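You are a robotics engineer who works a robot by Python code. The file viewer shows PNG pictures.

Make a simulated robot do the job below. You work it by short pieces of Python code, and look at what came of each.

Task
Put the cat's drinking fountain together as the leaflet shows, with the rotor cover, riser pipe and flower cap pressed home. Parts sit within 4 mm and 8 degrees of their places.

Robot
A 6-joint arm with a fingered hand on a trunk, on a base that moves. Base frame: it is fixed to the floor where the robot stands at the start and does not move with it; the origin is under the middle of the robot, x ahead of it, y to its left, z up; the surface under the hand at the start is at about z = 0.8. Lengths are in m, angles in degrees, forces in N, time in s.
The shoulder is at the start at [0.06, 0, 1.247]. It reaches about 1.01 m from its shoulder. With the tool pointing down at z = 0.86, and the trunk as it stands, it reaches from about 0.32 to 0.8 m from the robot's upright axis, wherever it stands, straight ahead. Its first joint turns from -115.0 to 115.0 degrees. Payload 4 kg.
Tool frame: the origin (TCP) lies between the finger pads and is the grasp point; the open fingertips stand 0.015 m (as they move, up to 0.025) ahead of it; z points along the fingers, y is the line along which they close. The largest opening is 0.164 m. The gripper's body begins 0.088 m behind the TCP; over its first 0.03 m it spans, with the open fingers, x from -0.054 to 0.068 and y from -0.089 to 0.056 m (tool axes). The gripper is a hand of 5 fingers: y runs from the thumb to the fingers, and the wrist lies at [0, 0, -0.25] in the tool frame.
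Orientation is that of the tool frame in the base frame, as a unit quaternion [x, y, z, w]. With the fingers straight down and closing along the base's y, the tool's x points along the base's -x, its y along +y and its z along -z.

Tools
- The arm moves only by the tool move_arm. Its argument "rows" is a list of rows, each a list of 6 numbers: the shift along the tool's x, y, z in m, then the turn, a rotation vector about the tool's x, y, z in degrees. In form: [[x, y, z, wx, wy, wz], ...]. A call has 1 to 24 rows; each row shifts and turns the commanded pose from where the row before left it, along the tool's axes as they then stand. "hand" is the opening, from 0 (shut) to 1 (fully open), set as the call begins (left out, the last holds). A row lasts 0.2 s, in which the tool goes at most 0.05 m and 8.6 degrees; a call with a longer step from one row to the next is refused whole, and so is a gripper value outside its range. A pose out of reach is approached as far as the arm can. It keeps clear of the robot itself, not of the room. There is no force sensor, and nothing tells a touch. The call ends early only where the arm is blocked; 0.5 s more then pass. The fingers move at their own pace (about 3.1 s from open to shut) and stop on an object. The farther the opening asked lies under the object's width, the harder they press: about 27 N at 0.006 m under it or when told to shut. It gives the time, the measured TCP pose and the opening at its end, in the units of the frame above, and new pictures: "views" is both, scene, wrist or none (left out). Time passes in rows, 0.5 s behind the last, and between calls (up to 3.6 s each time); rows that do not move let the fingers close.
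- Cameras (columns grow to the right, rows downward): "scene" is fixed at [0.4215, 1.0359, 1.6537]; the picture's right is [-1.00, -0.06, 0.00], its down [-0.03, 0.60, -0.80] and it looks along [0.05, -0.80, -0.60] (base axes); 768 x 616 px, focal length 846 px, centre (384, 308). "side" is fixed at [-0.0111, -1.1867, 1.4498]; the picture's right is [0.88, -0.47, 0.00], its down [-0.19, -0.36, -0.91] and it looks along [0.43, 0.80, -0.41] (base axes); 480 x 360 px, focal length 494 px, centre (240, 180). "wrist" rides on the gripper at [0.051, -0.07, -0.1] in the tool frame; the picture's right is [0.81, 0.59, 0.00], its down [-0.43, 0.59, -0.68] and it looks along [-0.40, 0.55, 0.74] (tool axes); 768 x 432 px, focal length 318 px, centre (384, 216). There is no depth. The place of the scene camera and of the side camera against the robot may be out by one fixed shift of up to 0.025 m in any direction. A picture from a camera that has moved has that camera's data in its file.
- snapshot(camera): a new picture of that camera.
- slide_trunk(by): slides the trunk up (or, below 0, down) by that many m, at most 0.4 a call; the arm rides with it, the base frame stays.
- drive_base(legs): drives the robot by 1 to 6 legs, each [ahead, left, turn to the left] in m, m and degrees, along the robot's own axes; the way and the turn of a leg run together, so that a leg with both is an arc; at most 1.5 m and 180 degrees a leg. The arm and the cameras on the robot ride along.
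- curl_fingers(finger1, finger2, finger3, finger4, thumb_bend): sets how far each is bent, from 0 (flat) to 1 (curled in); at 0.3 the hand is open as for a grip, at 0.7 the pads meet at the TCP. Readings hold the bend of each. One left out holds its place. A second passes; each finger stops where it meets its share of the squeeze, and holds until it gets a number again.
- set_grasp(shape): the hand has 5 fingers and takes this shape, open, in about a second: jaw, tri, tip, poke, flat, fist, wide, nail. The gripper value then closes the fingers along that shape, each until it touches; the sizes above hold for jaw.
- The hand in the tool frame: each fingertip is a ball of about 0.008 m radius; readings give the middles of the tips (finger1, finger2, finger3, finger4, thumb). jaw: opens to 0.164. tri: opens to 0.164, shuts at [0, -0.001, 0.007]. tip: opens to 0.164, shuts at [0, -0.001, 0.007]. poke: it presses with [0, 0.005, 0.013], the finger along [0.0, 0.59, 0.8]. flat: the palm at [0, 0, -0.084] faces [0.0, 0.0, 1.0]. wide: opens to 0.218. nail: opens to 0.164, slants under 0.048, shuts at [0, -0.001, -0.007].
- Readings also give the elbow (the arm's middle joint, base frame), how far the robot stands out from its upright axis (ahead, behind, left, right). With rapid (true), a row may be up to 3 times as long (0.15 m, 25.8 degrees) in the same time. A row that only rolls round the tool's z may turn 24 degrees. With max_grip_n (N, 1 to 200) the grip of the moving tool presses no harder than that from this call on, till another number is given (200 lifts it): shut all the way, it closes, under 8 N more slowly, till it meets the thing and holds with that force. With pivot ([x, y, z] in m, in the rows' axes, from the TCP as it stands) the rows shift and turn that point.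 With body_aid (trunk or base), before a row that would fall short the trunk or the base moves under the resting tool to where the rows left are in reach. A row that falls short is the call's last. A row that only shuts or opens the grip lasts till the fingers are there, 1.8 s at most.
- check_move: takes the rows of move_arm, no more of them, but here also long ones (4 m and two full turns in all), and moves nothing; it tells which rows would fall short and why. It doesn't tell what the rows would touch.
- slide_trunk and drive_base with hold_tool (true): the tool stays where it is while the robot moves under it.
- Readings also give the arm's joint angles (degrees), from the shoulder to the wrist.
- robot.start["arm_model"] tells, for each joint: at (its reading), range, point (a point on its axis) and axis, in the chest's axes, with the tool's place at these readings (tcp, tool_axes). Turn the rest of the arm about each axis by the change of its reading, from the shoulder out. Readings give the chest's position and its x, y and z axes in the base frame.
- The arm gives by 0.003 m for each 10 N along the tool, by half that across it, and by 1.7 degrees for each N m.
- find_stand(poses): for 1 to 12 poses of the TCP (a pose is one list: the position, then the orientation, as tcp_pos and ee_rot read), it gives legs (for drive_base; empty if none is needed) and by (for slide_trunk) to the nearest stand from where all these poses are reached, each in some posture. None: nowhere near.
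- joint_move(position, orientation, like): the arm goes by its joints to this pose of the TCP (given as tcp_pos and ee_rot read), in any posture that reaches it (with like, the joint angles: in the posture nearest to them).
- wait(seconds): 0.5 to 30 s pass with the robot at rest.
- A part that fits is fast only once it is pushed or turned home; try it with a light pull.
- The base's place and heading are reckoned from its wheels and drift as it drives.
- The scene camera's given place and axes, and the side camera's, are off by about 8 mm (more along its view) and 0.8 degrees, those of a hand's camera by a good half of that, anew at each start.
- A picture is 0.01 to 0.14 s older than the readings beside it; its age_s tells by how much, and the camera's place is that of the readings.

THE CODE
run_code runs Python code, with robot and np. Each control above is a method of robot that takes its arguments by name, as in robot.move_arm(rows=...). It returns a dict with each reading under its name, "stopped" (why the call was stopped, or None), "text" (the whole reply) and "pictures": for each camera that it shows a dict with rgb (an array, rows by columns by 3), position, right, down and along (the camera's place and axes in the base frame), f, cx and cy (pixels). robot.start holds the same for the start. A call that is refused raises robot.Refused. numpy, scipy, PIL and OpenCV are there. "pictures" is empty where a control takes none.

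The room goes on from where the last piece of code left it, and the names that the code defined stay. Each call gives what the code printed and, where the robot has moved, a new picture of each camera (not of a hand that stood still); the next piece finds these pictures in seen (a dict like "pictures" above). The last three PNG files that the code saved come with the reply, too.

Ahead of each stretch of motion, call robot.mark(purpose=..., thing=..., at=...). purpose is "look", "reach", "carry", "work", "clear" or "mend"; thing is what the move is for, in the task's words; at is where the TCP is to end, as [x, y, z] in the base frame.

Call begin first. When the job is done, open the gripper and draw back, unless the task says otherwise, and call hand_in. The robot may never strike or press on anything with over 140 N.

Request:
begin()

```text
The code runs in /workdir/runs/start0.
time: 0.0
tcp_pos: [0.3939, -0.3388, 1.0504]
ee_rot: [0.0, 1.0, 0.0, 0.0]
width: 0.1639
shape: jaw
bend: [0.3, 0.3, 0.3, 0.3, 0.3]
fingertips: [[0.084, -0.0275, 0.0071], [0.052, 0.0724, 0.0069], [-0.0535, 0.0733, 0.0069], [-0.0847, -0.0285, 0.0065], [-0.0006, -0.0903, 0.0067]]
joint angles: [45.6, 21.1, 0.0, 114.4, 0.0, 44.5, -135.6]
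elbow: [0.1741, -0.1167, 1.5624]
trunk travel left (down, up): [-0.775, 0.215]
robot x, y, heading: [-0.0024, 0.0006, -0.1]
stands out: [0.49, 0.308, 0.308, 0.438]
chest position: [0.0017, -0.0014, 1.2466]
chest axes: [[1.0, 0.0, -0.0008], [0.0, 1.0, 0.0004], [0.0008, -0.0004, 1.0]]
at 0 s; pictures: scene, wrist, side
```

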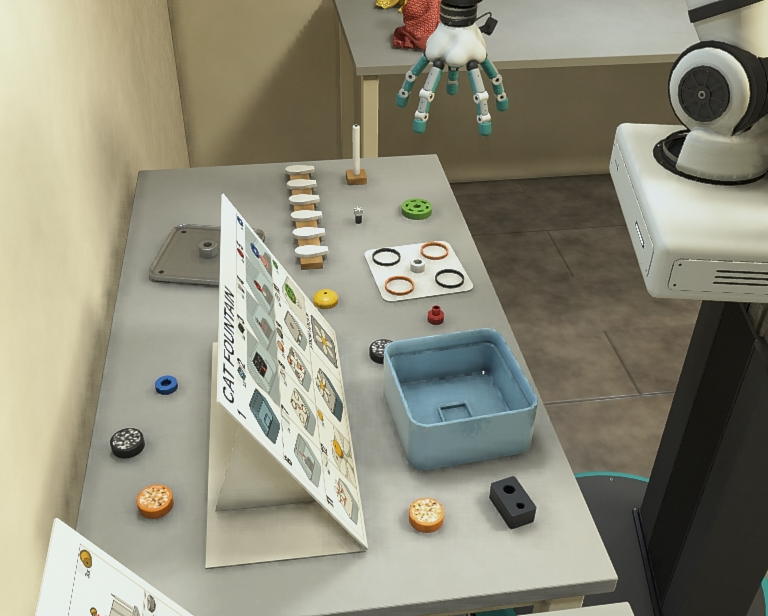

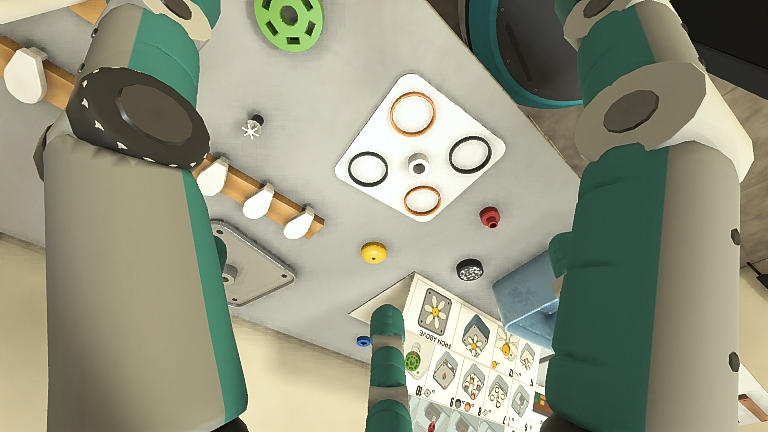

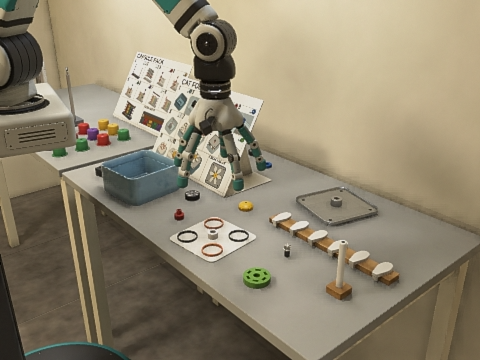

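```python
from PIL import Image
import cv2, json
print(robot.start.keys())
for k,v in robot.start['pictures'].items():
    print(k,{a:(b if a!='rgb' else b.shape) for a,b in v.items()})
print(robot.start['arm_model'])
P=robot.start['pictures']
def crop(p,box,s,name):
    im=Image.fromarray(p['rgb'] if isinstance(p,dict) else p).crop(box)
    im=im.resize((int(im.width*s),int(im.height*s)),Image.LANCZOS); im.save(name)
crop(P['scene'],(200,180,400,570),3.5,'a.png')
crop(P['wrist'],(380,250,580,432),5,'b.png')
crop(P['side'],(90,30,300,220),5,'c.png')
```

```text
dict_keys(['stopped', 'text', 'time', 'tcp_pos', 'ee_rot', 'width', 'shape', 'bend', 'fingertips', 'joint angles', 'elbow', 'trunk travel left (down, up)', 'robot x, y, heading', 'stands out', 'chest position', 'chest axes', 'pictures', 'arm_model'])
scene {'position': array([0.4215, 1.0359, 1.6537]), 'right': array([-0.9983, -0.0579,  0.    ]), 'down': array([-0.0346,  0.5964, -0.8019]), 'along': array([ 0.0465, -0.8006, -0.5974]), 'f': 846.2, 'cx': 384.0, 'cy': 308.0, 'age_s': 0.112, 'rgb': (616, 768, 3)}
wrist {'position': array([ 0.3434, -0.4087,  1.1518]), 'right': array([-0.809 ,  0.5878,  0.0015]), 'down': array([0.433 , 0.5942, 0.6778]), 'along': array([ 0.3976,  0.549 , -0.7352]), 'f': 318.0, 'cx': 384.0, 'cy': 216.0, 'age_s': 0.102, 'rgb': (432, 768, 3)}
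side {'position': array([-0.0111, -1.1867,  1.4498]), 'right': array([ 0.8814, -0.4724,  0.    ]), 'down': array([-0.1928, -0.3597, -0.9129]), 'along': array([ 0.4313,  0.8046, -0.4082]), 'f': 494.5, 'cx': 240.0, 'cy': 180.0, 'age_s': 0.104, 'rgb': (360, 480, 3)}
{'at': [45.56, 21.07, 0.0, 114.42, -0.01, 44.5, -135.56], 'range': [[-112.0, 112.0], [-18.0, 155.0], [0.0, 0.0], [2.0, 147.0], [-164.0, 164.0], [-81.0, 81.0], [-172.0, 172.0]], 'point': [[0.059, 0.0004, -0.0996], [0.0589, 0.0005, 0.0004], [0.0855, -0.0267, 0.0992], [0.1729, -0.1159, 0.3157], [0.2559, -0.2005, 0.2508], [0.391, -0.3382, 0.055], [0.3911, -0.3382, -0.015]], 'axis': [[0.0008, -0.0004, -1.0], [0.714, 0.7001, 0.0003], [0.0, 0.0, 0.0], [0.714, 0.7001, 0.0003], [0.4914, -0.5008, -0.7126], [0.714, 0.7002, 0.0003], [0.0008, -0.0004, -1.0]], 'slides': [False, False, False, False, False, False, False], 'tcp': [0.3912, -0.3383, -0.1951], 'tool_axes': [[-1.0, -0.0001, -0.0008], [-0.0001, 1.0, -0.0004], [0.0008, -0.0004, -1.0]]}
at 0 s; pictures: a.png, b.png, c.png
```

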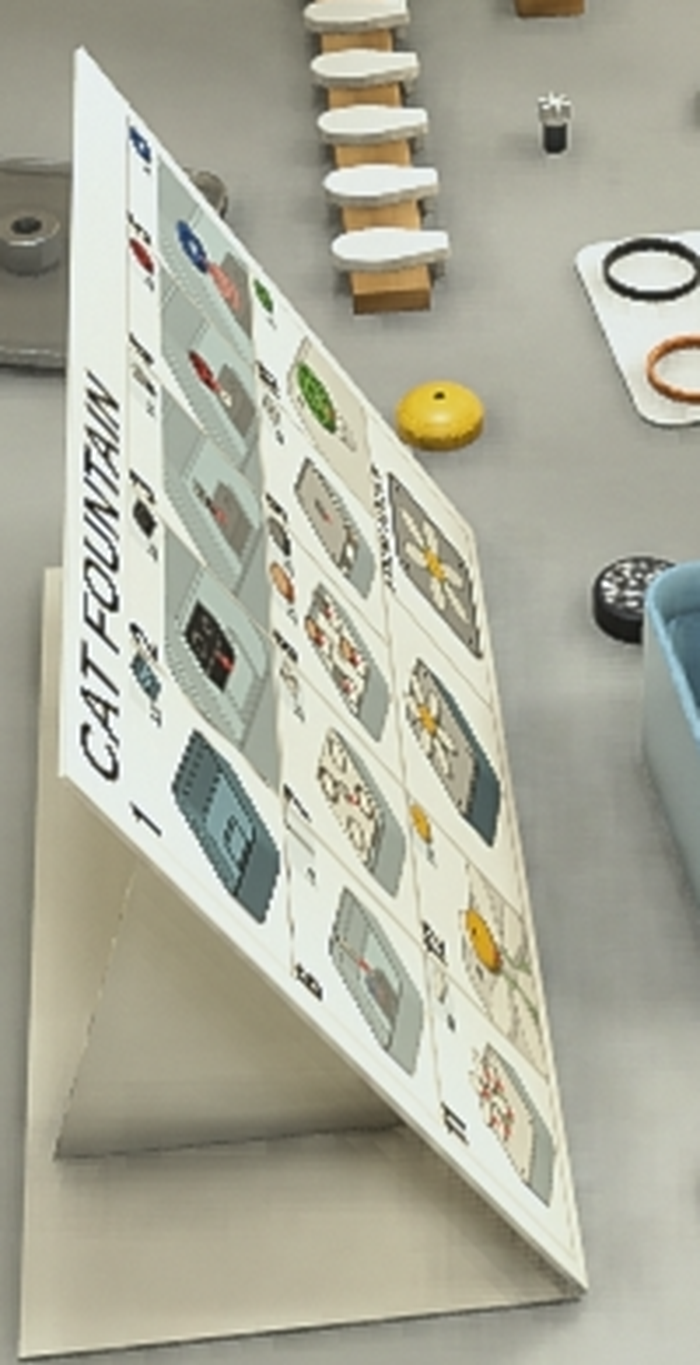

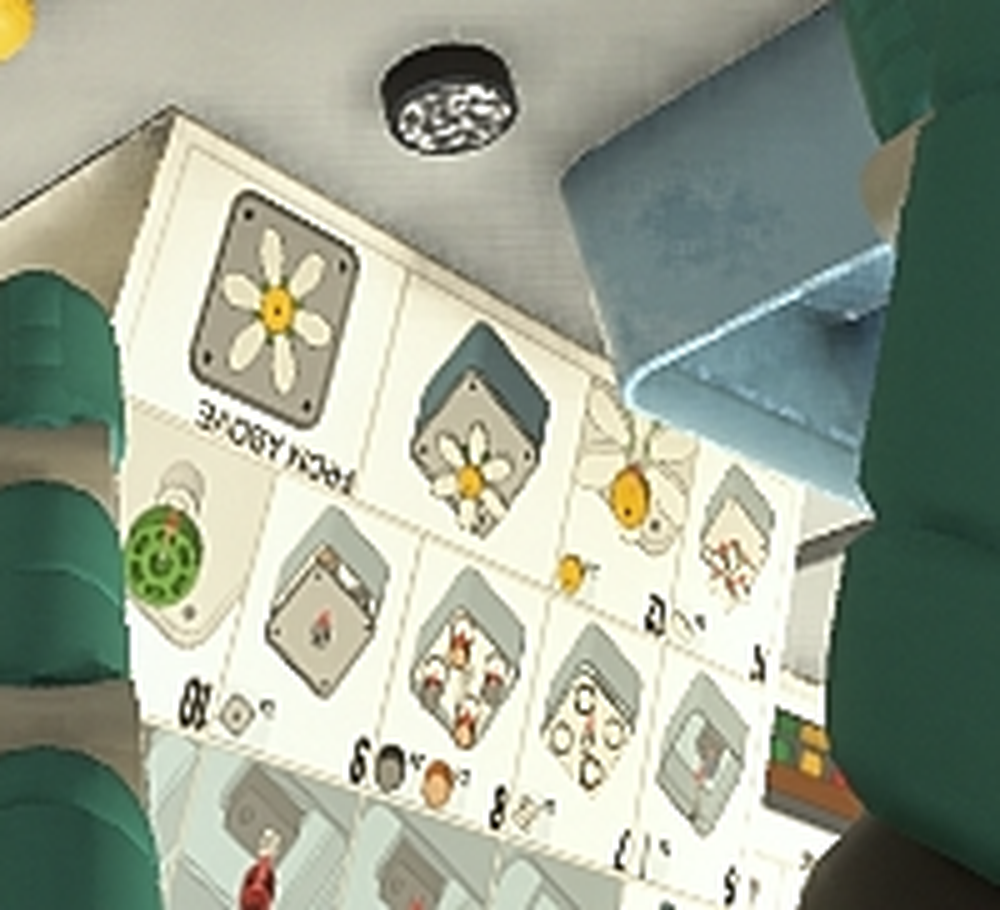

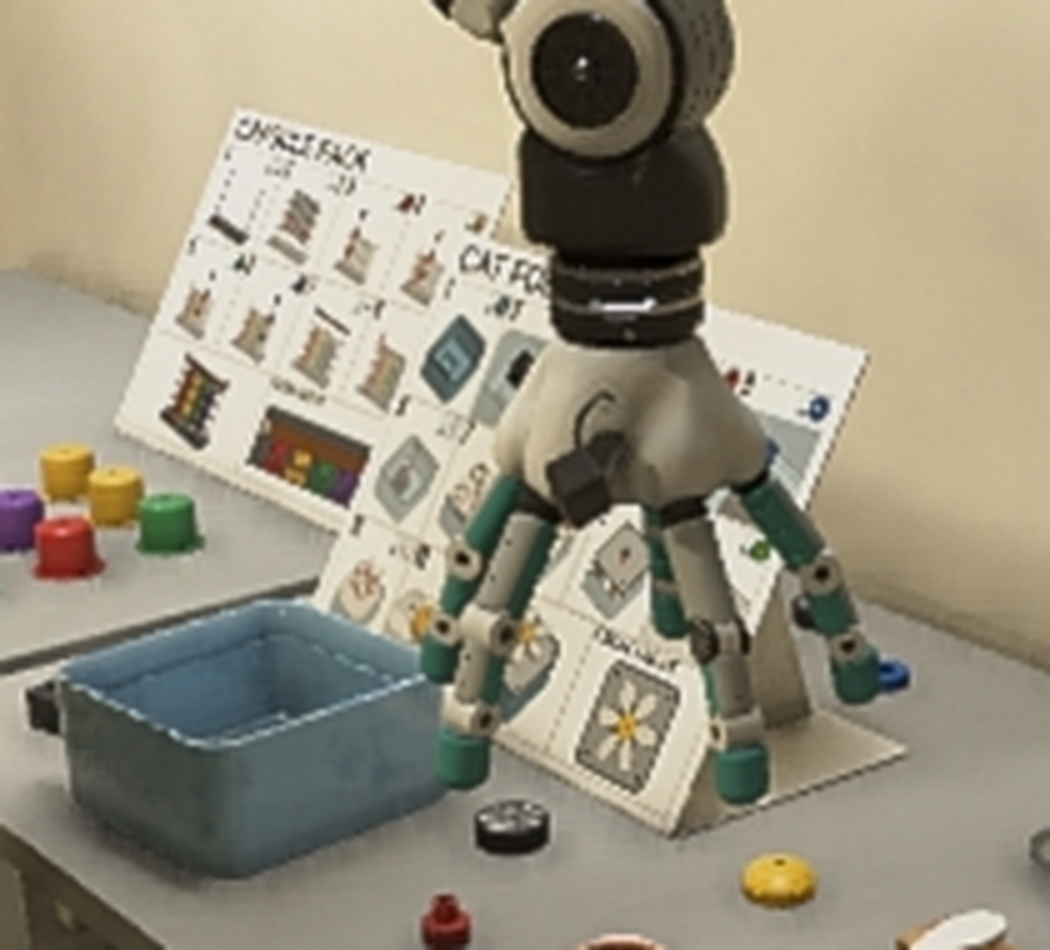

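```python
from scipy.spatial.transform import Rotation as Rot
np.set_printoptions(precision=4,suppress=True,linewidth=160)
def ray(p,u,v):
    d=np.array(p['along'])+np.array(p['right'])*(u-p['cx'])/p['f']+np.array(p['down'])*(v-p['cy'])/p['f']
    return np.array(p['position']),d/np.linalg.norm(d)
def onz(p,u,v,z):
    o,d=ray(p,u,v); return o+d*(z-o[2])/d[2]
def proj(p,X):
    X=np.array(X,float)-np.array(p['position']); z=X@np.array(p['along'])
    return np.stack([p['cx']+p['f']*(X@np.array(p['right']))/z,p['cy']+p['f']*(X@np.array(p['down']))/z],-1)
def tri(obs):
    A=np.zeros((3,3));b=np.zeros(3)
    for p,u,v in obs:
        o,d=ray(p,u,v);M=np.eye(3)-np.outer(d,d);A+=M;b+=M@o
    X=np.linalg.solve(A,b)
    return X,[np.round(proj(p,X)-[u,v],1) for p,u,v in obs]
S,W,D=P['scene'],P['wrist'],P['side']
for n,o in dict(
 yellow=[(S,326,293),(W,374,254),(D,246,203)],
 red=[(S,436,308),(W,492,223),(D,179,210)],
 green=[(S,417,205),(W,289,14),(D,257,274)],
 rotor=[(S,358,210),(W,251,129),(D,287,245)],
 traycen=[(S,417,262),(W,418,168),(D,213,232)],
 blk1=[(S,382,347),(W,470,273),(D,192,193)],
 pipetop=[(S,356,126),(D,343,242)],
 lidhub=[(S,208,244),(D,336,199)],
 blue=[(S,166,381),(W,363,342),(D,267,164)],
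 leafBR=[(S,337,333),(W,414,272),(D,224,197)],
 leafTR=[(S,222,194),(D,263,100)],
 ).items(): print(n,*tri(o))
for n,(u,v) in dict(leafBL=(367,549),pump=(512,505),or1=(427,520),or2=(155,506),blk2=(127,448),tc1=(617,583),tc2=(437,155),tc3=(139,171)).items(): print(n,onz(S,u,v,0.8))
src=np.float32([[218,403],[222,194],[337,333],[367,549]]);dst=np.float32([[0,0],[1400,0],[1400,1000],[0,1000]])
H=cv2.getPerspectiveTransform(src,dst)
Image.fromarray(cv2.warpPerspective(S['rgb'],H,(1400,1000),flags=cv2.INTER_CUBIC)).save('a.png')
crop(S,(270,110,480,340),5,'b.png')
crop(S,(360,310,560,550),5,'c.png')
```

```text
yellow [ 0.584  -0.1081  0.8267] [array([0.7, 0.2]), array([-1.8,  1.7]), array([-0.6,  0.7])]
red [ 0.4017 -0.0697  0.8329] [array([-0.5, -0.3]), array([0.6, 0.5]), array([0. , 0.5])]
green [ 0.4437 -0.4119  0.8262] [array([-1.5,  0.3]), array([-0.8, -3.3]), array([-0.9, -0.6])]
rotor [ 0.5531 -0.3626  0.84  ] [array([-0.5,  0.3]), array([-1.6, -0.7]), array([-0.8, -0.2])]
traycen [ 0.4368 -0.2083  0.8286] [array([-0.7,  0. ]), array([ 0.6, -1.2]), array([-0. , -0.4])]
blk1 [0.4815 0.0269 0.8251] [array([1.1, 0.3]), array([-0.4,  0.9]), array([0.3, 0.3])]
pipetop [ 0.5698 -0.5353  0.9343] [array([-0.5, -0.4]), array([-0.4,  0.4])]
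lidhub [ 0.8088 -0.2249  0.8407] [array([0.6, 0.5]), array([ 0.4, -0.3])]
blue [0.7926 0.1232 0.8215] [array([2.1, 1.8]), array([-1.9,  1.8]), array([-0.3,  0.3])]
leafBR [ 0.5602 -0.0199  0.8141] [array([-1.3, -0.7]), array([ 0.6, -0.3]), array([-0.3,  0.3])]
leafTR [0.7067 0.0124 1.0781] [array([-0.2, -0.2]), array([-0. ,  0.1])]
leafBL [0.4801 0.385  0.8   ]
pump [0.2989 0.3059 0.8   ]
or1 [0.4077 0.3364 0.8   ]
or2 [0.7571 0.3341 0.8   ]
blk2 [0.8237 0.2357 0.8   ]
tc1 [0.1831 0.4163 0.8   ]
tc2 [ 0.4031 -0.6852  0.8   ]
tc3 [ 1.0444 -0.5715  0.8   ]
at 0 s; pictures: a.png, b.png, c.png
```

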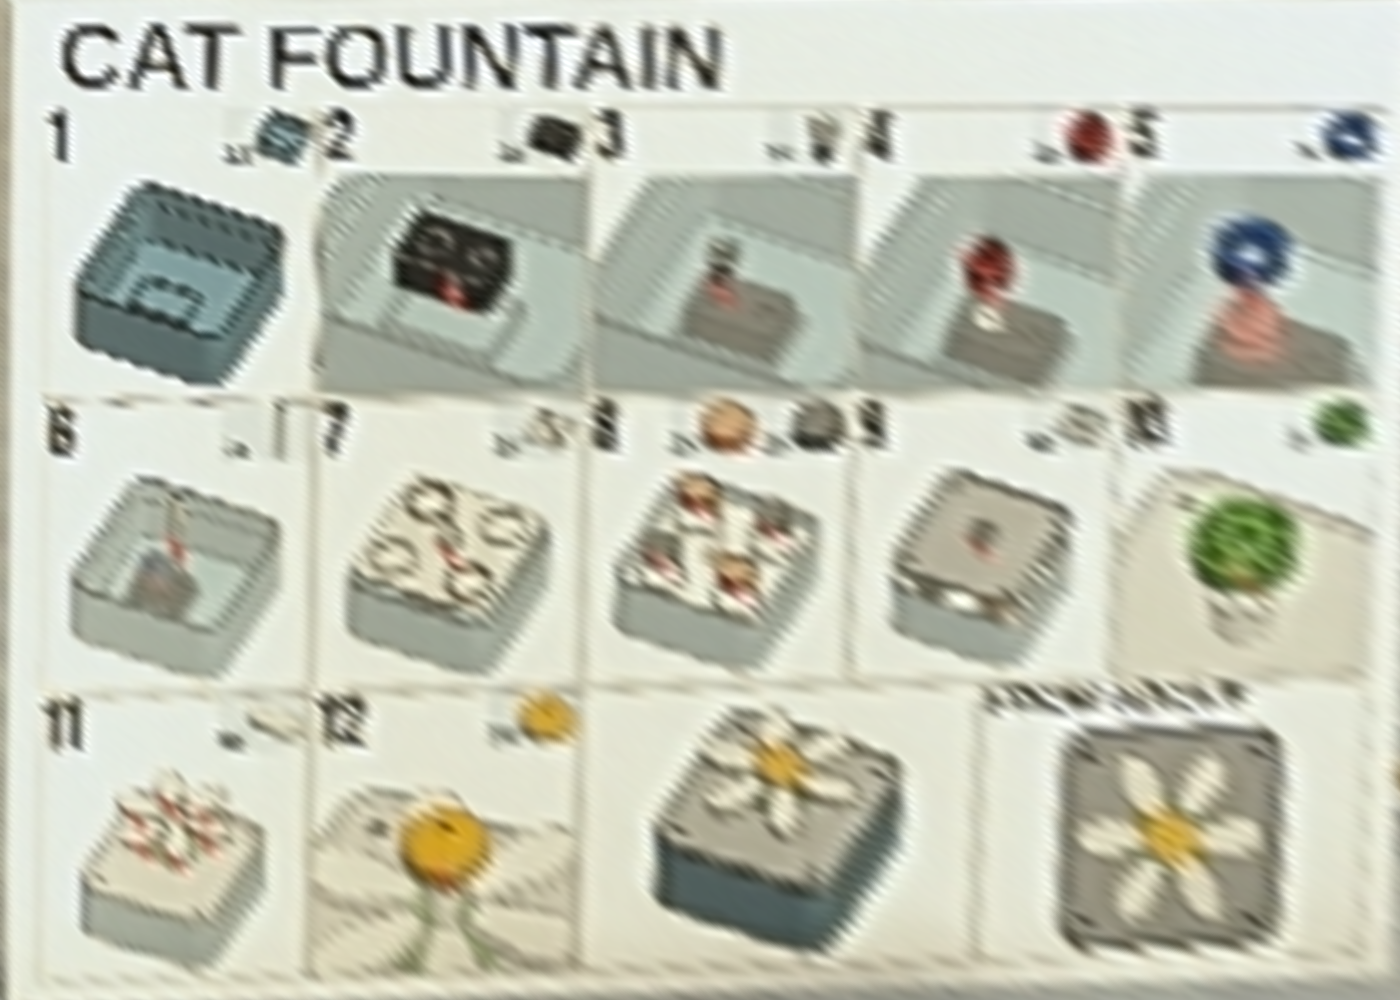

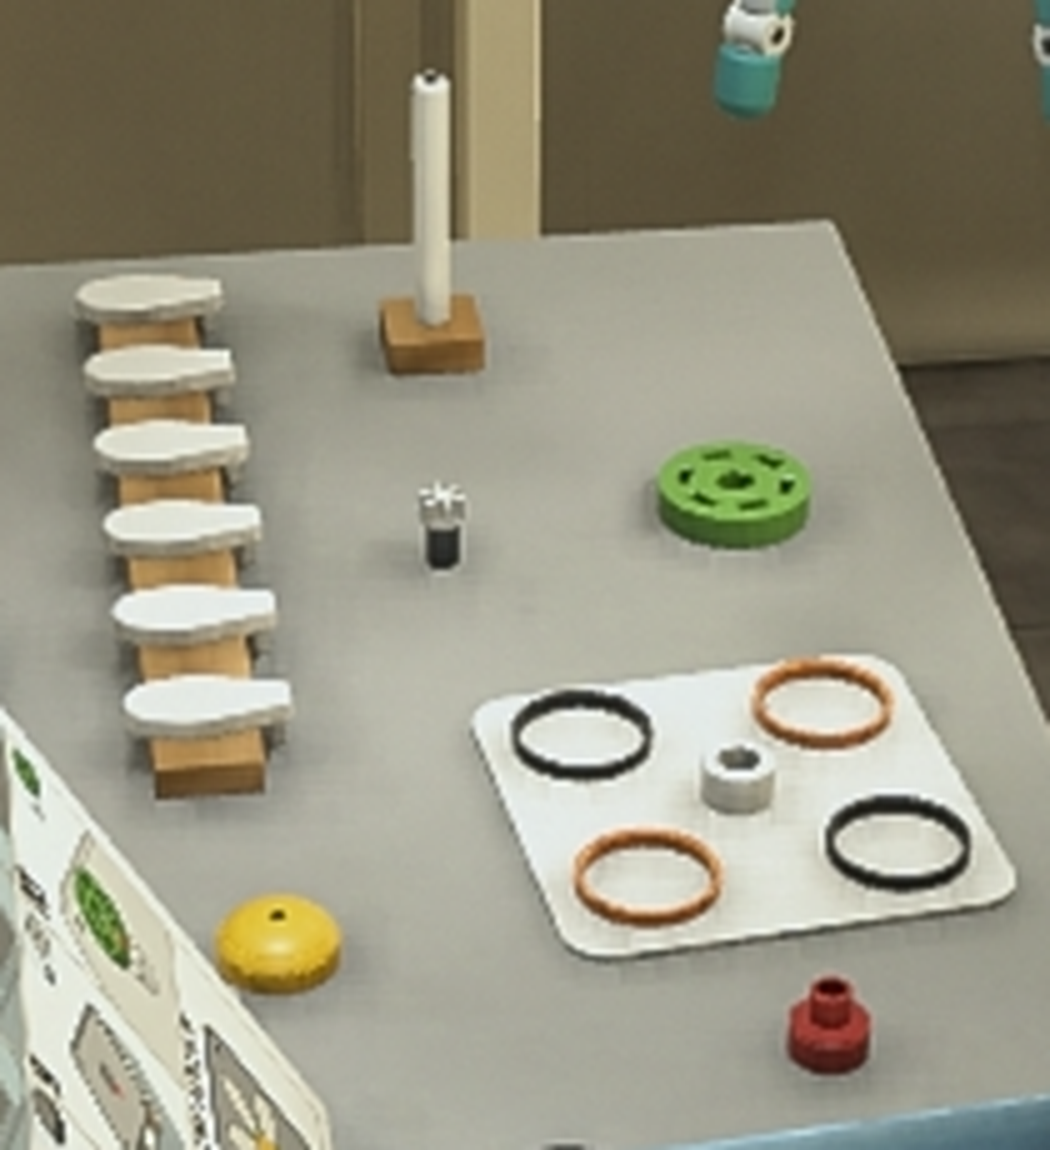

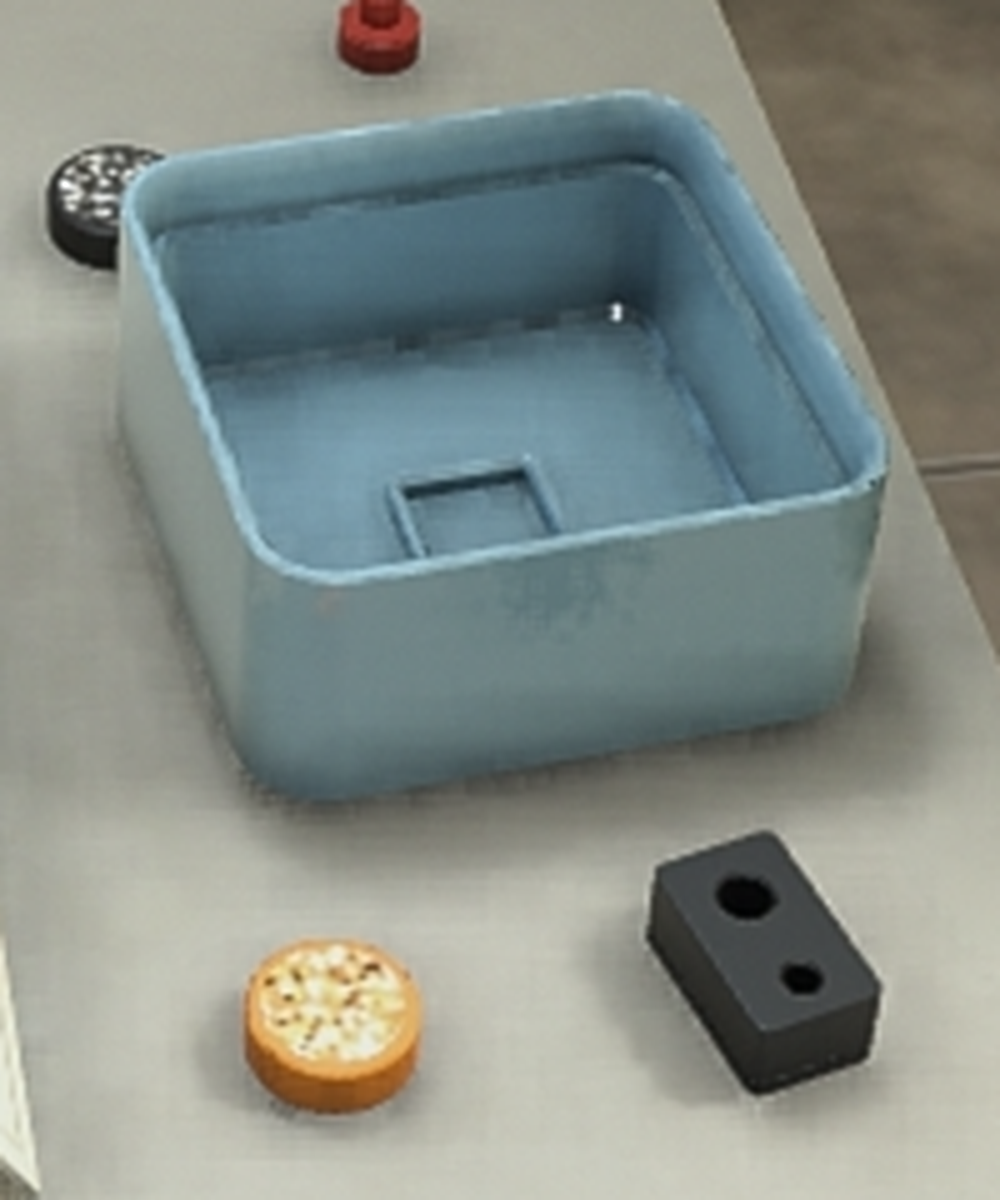

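```python
import time
def snap(cam,n=1):
    ps=[robot.snapshot(camera=cam) for i in range(n)]
    p=dict(ps[-1]['pictures'][cam]); 
    p['rgb']=np.clip(np.mean([q['pictures'][cam]['rgb'].astype(float) for q in ps],0)+.5,0,255).astype(np.uint8)
    return p,ps
t=time.time();p,ps=snap('scene',6);print(time.time()-t,ps[0].keys(),ps[0]['text'],[q.get('time') for q in ps])
print(np.std(ps[0]['pictures']['scene']['rgb'].astype(float)-ps[1]['pictures']['scene']['rgb']))
S0=p
D0,_=snap('side',6);W0,_=snap('wrist',6)
from PIL import ImageDraw
def zoom(p,box,s,name,marks=(),step=10,lines=(),gam=1.0):
    a=p['rgb'] if isinstance(p,dict) else p
    if gam!=1: a=(255*(a/255.)**gam).astype(np.uint8)
    im=Image.fromarray(a).crop(box);im=im.resize((int(im.width*s),int(im.height*s)),Image.BICUBIC)
    d=ImageDraw.Draw(im)
    # pixel coords: continuous, pixel i spans i..i+1
    for x in range((box[0]//step+1)*step,box[2],step):
        d.line([((x-box[0])*s,0),((x-box[0])*s,8)],fill=(255,0,0));d.text(((x-box[0])*s+2,8),str(x),fill=(255,0,0))
    for y in range((box[1]//step+1)*step,box[3],step):
        d.line([(0,(y-box[1])*s),(8,(y-box[1])*s)],fill=(255,0,0));d.text((10,(y-box[1])*s-5),str(y),fill=(255,0,0))
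    for m in marks:
        x,y=(m[0]-box[0])*s,(m[1]-box[1])*s;c=m[2] if len(m)>2 else (255,0,255)
        d.line([(x-5,y),(x+5,y)],fill=c);d.line([(x,y-5),(x,y+5)],fill=c)
    for l in lines:
        c=(255,0,255)
        if isinstance(l,tuple): l,c=l
        d.line([((x-box[0])*s,(y-box[1])*s) for x,y in l],fill=c)
    if name: im.save(name)
    return im
zoom(S0,(360,310,560,550),5,'a.png')
zoom(D0,(85,135,215,230),9,'b.png')
def Rof(psi,tilt=None):
    R=Rot.from_euler('z',psi,degrees=True)*Rot.from_quat([0,1,0,0])
    if tilt is not None: R=Rot.from_rotvec(np.radians(tilt))*R
    return R
for n,pos in dict(or2=[0.745,0.345,0.825],blk2=[0.81,0.245,0.825],blue=[0.79,0.123,0.82],lid=[0.81,-0.225,0.835],pipe=[0.57,-0.535,0.92]).items():
    print(n,robot.find_stand(poses=[pos+list(Rof(-54).as_quat()),[pos[0],pos[1],1.12]+list(Rof(-54).as_quat())])['text'])
```

```text
2.802302598953247 dict_keys(['stopped', 'text', 'taken', 'pictures']) taken [None, None, None, None, None, None]
1.0809969534323525
or2 legs: [[0.225, 0.0, 0.0]]
by: 0.0
blk2 legs: [[0.225, 0.0, 0.0]]
by: 0.0
blue legs: [[0.15, 0.0, 0.0]]
by: 0.0
lid legs: [[0.225, 0.0, 0.0]]
by: 0.0
pipe legs: [[0.075, -0.15, 0.0]]
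by: 0.0
at 0 s; pictures: scene, wrist, side, a.png, b.png
```

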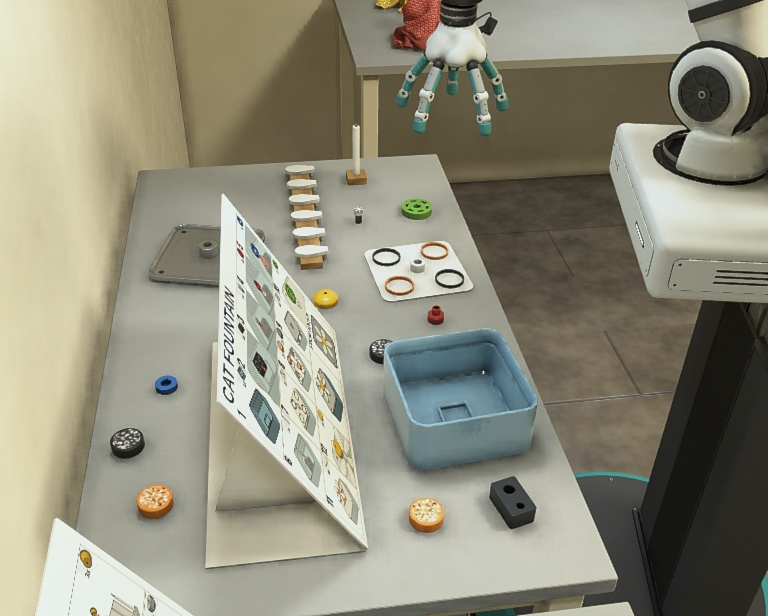

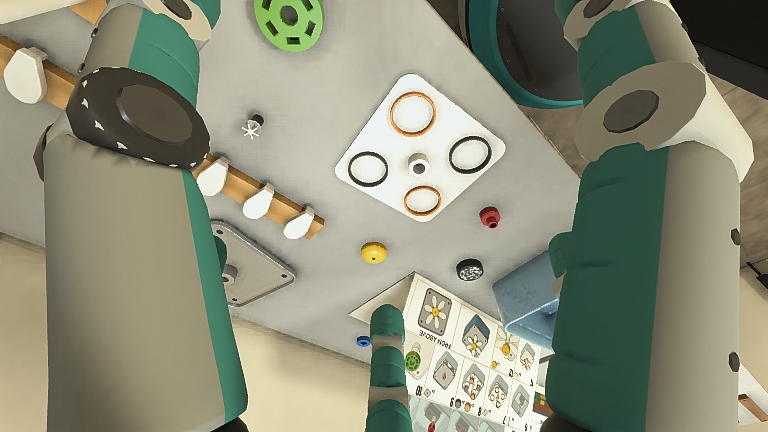

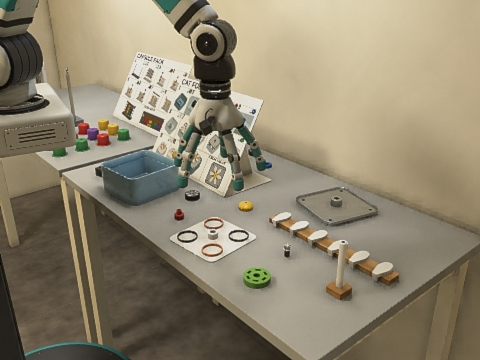

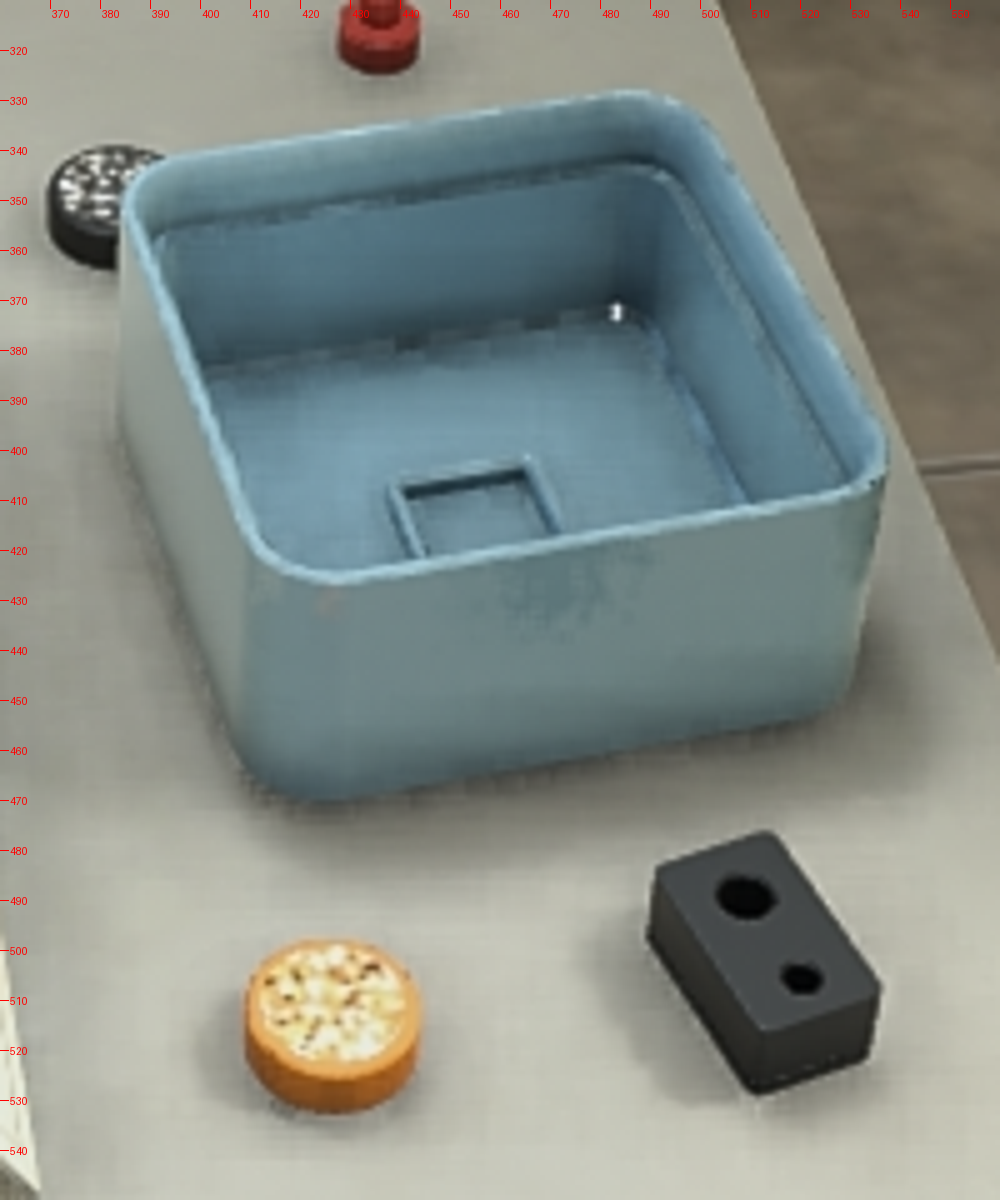

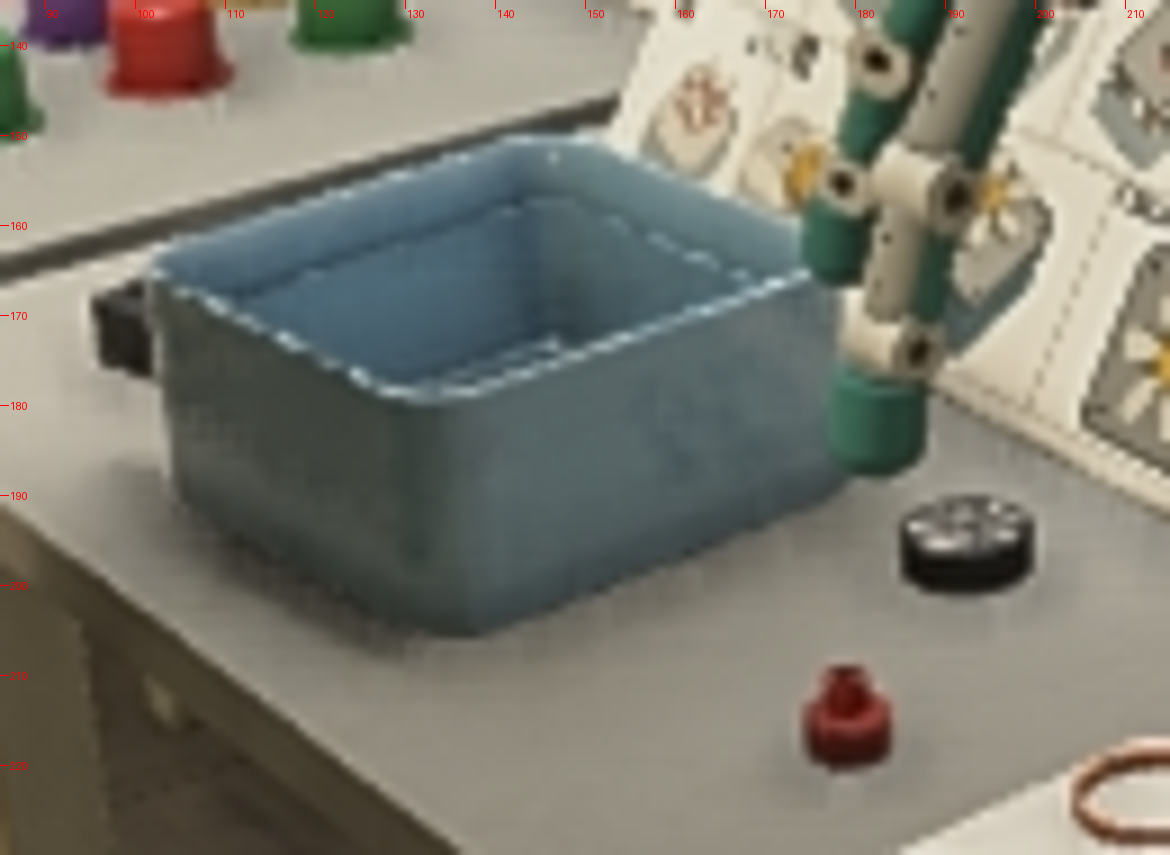

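```python
def ony(p,u,v,y):
    o,d=ray(p,u,v); return o+d*(y-o[1])/d[1]
zoom(S0,(560,0,768,616),2.2,'a.png',step=20)
zoom(D0,(0,0,240,360),3.5,'b.png',step=20)
for y in (0.05,0.1,0.15,0.2):
    print(y,'chest bl',ony(S,652,297,y),'chest far top',ony(S,620,125,-y),'col top',ony(S,700,303,y),'col bot',ony(S,640,510,y),'side chest',ony(D,75,143,-y),'side col',ony(D,18,340,-y))
print('leafTL', [onz(S,218,403,z) for z in (1.07,1.08)])
for n,(u,v) in dict(leafBL=(367,549),backL=(206,567),tc1=(617,583),tc2=(437,155),tc3=(139,171)).items(): print(n,onz(S,u,v,0.812))
print(tri([(S,437,155),(D,267,336)]),tri([(S,139,171),(D,479,231)]),tri([(S,617,583),(D,62,174)]))
```

```text
0.05 chest bl [0.1004 0.05   0.9537] chest far top [ 0.1638 -0.05    1.1669] col top [0.0322 0.05   0.9461] col bot [0.0367 0.05   0.5028] side chest [ 0.1631 -0.05    1.0592] side col [-0.0449 -0.05    0.5615]
0.1 chest bl [0.1167 0.1    0.9892] chest far top [ 0.1519 -0.1     1.1445] col top [0.0519 0.1    0.982 ] col bot [0.0562 0.1    0.5612] side chest [ 0.1555 -0.1     1.0764] side col [-0.0434 -0.1     0.6005]
0.15 chest bl [0.133  0.15   1.0247] chest far top [ 0.1401 -0.15    1.122 ] col top [0.0716 0.15   1.0179] col bot [0.0757 0.15   0.6196] side chest [ 0.1478 -0.15    1.0936] side col [-0.0419 -0.15    0.6396]
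0.2 chest bl [0.1493 0.2    1.0602] chest far top [ 0.1282 -0.2     1.0996] col top [0.0914 0.2    1.0538] col bot [0.0952 0.2    0.6779] side chest [ 0.1402 -0.2     1.1107] side col [-0.0404 -0.2     0.6787]
leafTL [array([0.624 , 0.4226, 1.07  ]), array([0.6205, 0.4331, 1.08  ])]
leafBL [0.4793 0.3942 0.812 ]
backL [0.6671 0.4308 0.812 ]
tc1 [0.1864 0.425  0.812 ]
tc2 [ 0.4033 -0.661   0.812 ]
tc3 [ 1.0356 -0.5489  0.812 ]
(array([ 0.3839, -0.5952,  0.8345]), [array([9.3, 4.6]), array([10.8, -5.7])]) (array([ 1.0245, -0.5196,  0.828 ]), [array([-0.2, -0.2]), array([-0.1,  0.2])]) (array([0.1811, 0.4159, 0.7993]), [array([1.5, 0.1]), array([0.6, 0. ])])
at 0 s; pictures: a.png, b.png
```

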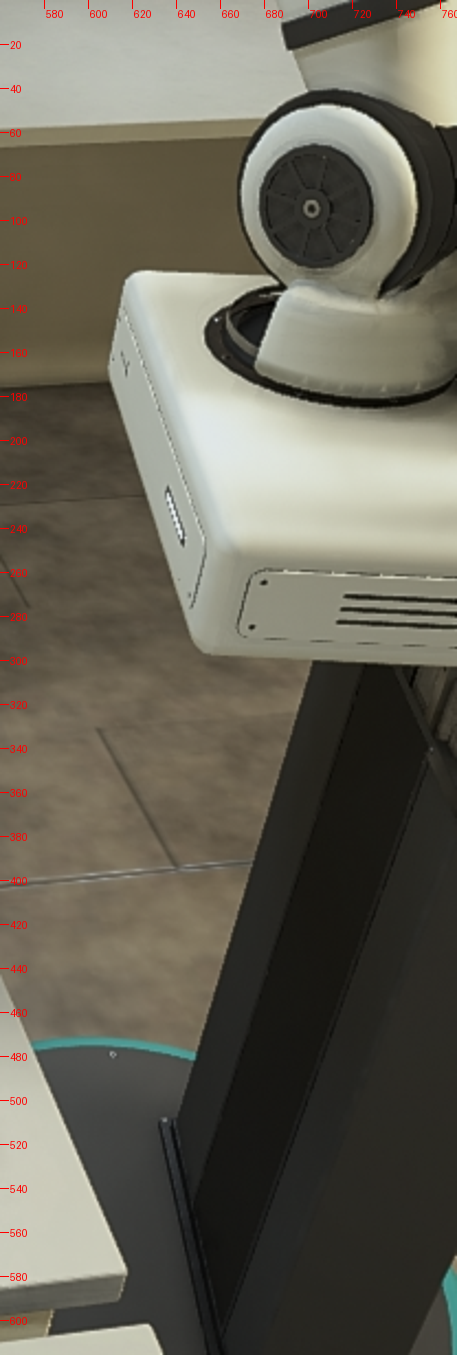

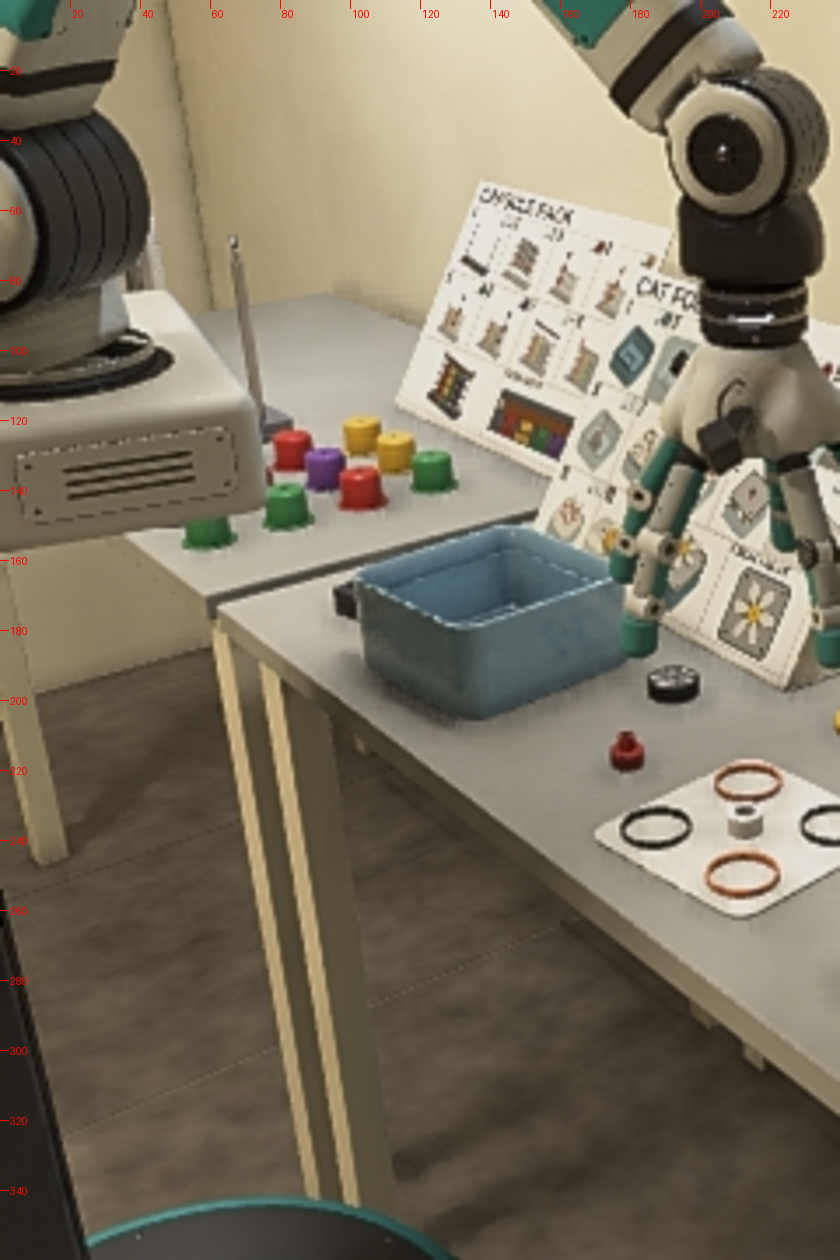

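```python
import pickle
class St: pass
st=St(); st.p=np.array([0.3934,-0.3392,1.051]); st.R=Rof(0); st.psi=0.0; st.last=robot.start; st.log=[]
def psi_of(R):
    m=R.as_matrix(); return np.degrees(np.arctan2(-m[1,0],-m[0,0]))
def report(r):
    st.last=r
    R=Rot.from_quat(r['ee_rot']); e=np.array(r['tcp_pos'])-st.p
    er=np.degrees((R*st.R.inv()).as_rotvec())
    st.log.append((r['time'],st.p.copy(),st.psi,np.array(r['tcp_pos']),er))
    print('t',r['time'],'tcp',r['tcp_pos'],'err mm',np.round(e*1000,1),'rot err',np.round(er,2),'w',r['width'],'stop',r['stopped'])
def rows_to(poses,p0=None,R0=None):
    p=st.p.copy() if p0 is None else p0;R=st.R if R0 is None else R0;rows=[]
    for q,Q in poses:
        rows.append([float(x) for x in list(R.inv().apply(q-p))+list(np.degrees((R.inv()*Q).as_rotvec()))]);p,R=q,Q
    return rows
def plan(wps,v=0.04,w=8.0,vend=None,blend=0.04,start=None):
    """wps: (x,y,z,psi[,tiltx,tilty]); rounded polyline, eased ends"""
    t0=getattr(st,'tilt',np.zeros(2))
    pts=[np.r_[st.p,st.psi,t0] if start is None else np.r_[start,np.zeros(6-len(start))]]+[np.r_[np.array(x,float),np.zeros(6-len(x))] for x in wps]
    dense=[pts[0]]
    for i in range(1,len(pts)):
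        a,b=pts[i-1],pts[i]
        if i<len(pts)-1:
            c=pts[i+1];l1=np.linalg.norm(b[:3]-a[:3]);l2=np.linalg.norm(c[:3]-b[:3])
            r=min(blend,l1*.49,l2*.49)
            A=b+(a-b)*r/max(l1,1e-9);C=b+(c-b)*r/max(l2,1e-9)
            dense+=list(np.linspace(dense[-1],A,40)[1:])
            dense+=[(1-t)**2*A+2*t*(1-t)*b+t*t*C for t in np.linspace(0,1,30)[1:]]
        else: dense+=list(np.linspace(dense[-1],b,40)[1:])
    dense=np.array(dense);d=np.diff(dense,axis=0)
    ds=np.maximum(np.linalg.norm(d[:,:3],axis=1)/v,np.linalg.norm(d[:,3:],axis=1)/w)+1e-9
    s=np.r_[0,np.cumsum(ds)];L=s[-1]
    n=max(1,int(np.ceil(L+1.4))) if L>0.6 else 1
    while True:
        wt=np.ones(n)
        if n>=2: wt[0]=.5;wt[-1]=.35
        if n>=4: wt[-2]=.75
        if L/wt.sum()<=1.03 or n==1: break
        n+=1
    u=np.cumsum(wt)/wt.sum()*L
    return np.array([np.interp(u,s,dense[:,k]) for k in range(6)]).T
def toposes(Q): return [(q[:3].copy(),Rof(q[3],[q[4],q[5],0])) for q in Q]
def run(Q,hand=None,views='none',hold=0,**kw):
    Q=list(Q)+[Q[-1]]*hold; k=0
    nch=int(np.ceil(len(Q)/24));sz=int(np.ceil(len(Q)/nch))
    while k<len(Q):
        q=Q[k:k+sz];k+=sz;ps=toposes(q);a=dict(rows=rows_to(ps),**kw)
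        if hand is not None: a['hand']=float(hand)
        if views!='none' and k>=len(Q): a['views']=views
        r=robot.move_arm(**a)
        st.p,st.R=ps[-1];st.psi=q[-1][3];st.tilt=np.array(q[-1][4:6])
        report(r)
        if r['stopped']: print(r['text']); raise RuntimeError('stopped')
    return r
def go(*wps,hand=None,v=0.04,w=8.0,blend=0.04,hold=0,**kw):
    return run(plan(wps,v=v,w=w,blend=blend),hand=hand,hold=hold,**kw)
def chk(*wps,**k):
    Q=plan(wps,**k);idx=np.unique(np.linspace(0,len(Q)-1,min(24,len(Q))).round().astype(int))
    print(len(Q),robot.check_move(rows=rows_to(toposes(Q[idx])))['text'])
V={}
def shot(name,cams=('wrist',),n=2):
    for c in cams:
        p,_=snap(c,n);p['tcp']=np.array(st.last['tcp_pos']);p['R']=Rot.from_quat(st.last['ee_rot']);p['tips']=np.array(st.last['fingertips']);p['cmd']=(st.p.copy(),st.R)
        V[name+c[:2]]=p
    return V[name+cams[0][:2]]
shot('0',('wrist','scene','side'),1)
chk((0.38,-0.02,1.06,-25),(0.37,0.16,1.06,-45))
robot.mark(purpose='reach',thing='pump',at=[0.30,0.31,0.835])
r=go((0.38,-0.02,1.05,-20))
shot('1',('wrist','scene','side'))
r=go((0.37,0.165,1.05,-45))
shot('2',('wrist','scene','side'))
print(r['text'])
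Image.fromarray(V['1wr']['rgb']).resize((1536,864),Image.BICUBIC).save('a.png')
Image.fromarray(V['2wr']['rgb'][::-1,::-1]).crop((150,0,620,432)).resize((1410,1296),Image.BICUBIC).save('b.png')
```

```text
14 every row is in reach
fingertips at the last pose, as now bent (base frame): [[0.289, 0.201, 1.053], [0.383, 0.25, 1.053], [0.458, 0.175, 1.053], [0.409, 0.081, 1.053], [0.305, 0.097, 1.053]]
t 3.1 tcp [0.3767, -0.0192, 1.0507] err mm [-3.3  0.8  0.7] rot err [-0.23  0.04 -0.15] w 0.1639 stop None
t 4.9 tcp [0.3683, 0.1665, 1.0484] err mm [-1.7  1.5 -1.6] rot err [-0.06  0.15  0.08] w 0.1639 stop None
time: 4.9
tcp_pos: [0.3683, 0.1665, 1.0484]
ee_rot: [0.382, 0.924, -0.001, -0.001]
width: 0.1639
shape: jaw
bend: [0.3, 0.3, 0.3, 0.3, 0.3]
fingertips: [[0.084, -0.0275, 0.0071], [0.052, 0.0724, 0.0069], [-0.0535, 0.0733, 0.0069], [-0.0847, -0.0285, 0.0065], [-0.0006, -0.0903, 0.0067]]
joint angles: [-28.2, 5.3, 0.0, 136.8, 0.1, 38.1, -17.0]
elbow: [0.1264, 0.0318, 1.5978]
joints allow a turn about the tool's z of: [190.0, -150.0]
trunk travel left (down, up): [-0.775, 0.215]
robot x, y, heading: [-0.0024, 0.0006, -0.1]
stands out: [0.468, 0.308, 0.308, 0.308]
chest position: [0.0002, 0.0017, 1.2469]
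chest axes: [[1.0, 0.0, -0.0007], [0.0, 1.0, -0.0015], [0.0007, 0.0015, 1.0]]
at 5 s; pictures: scene, wrist, side, a.png, b.png
```

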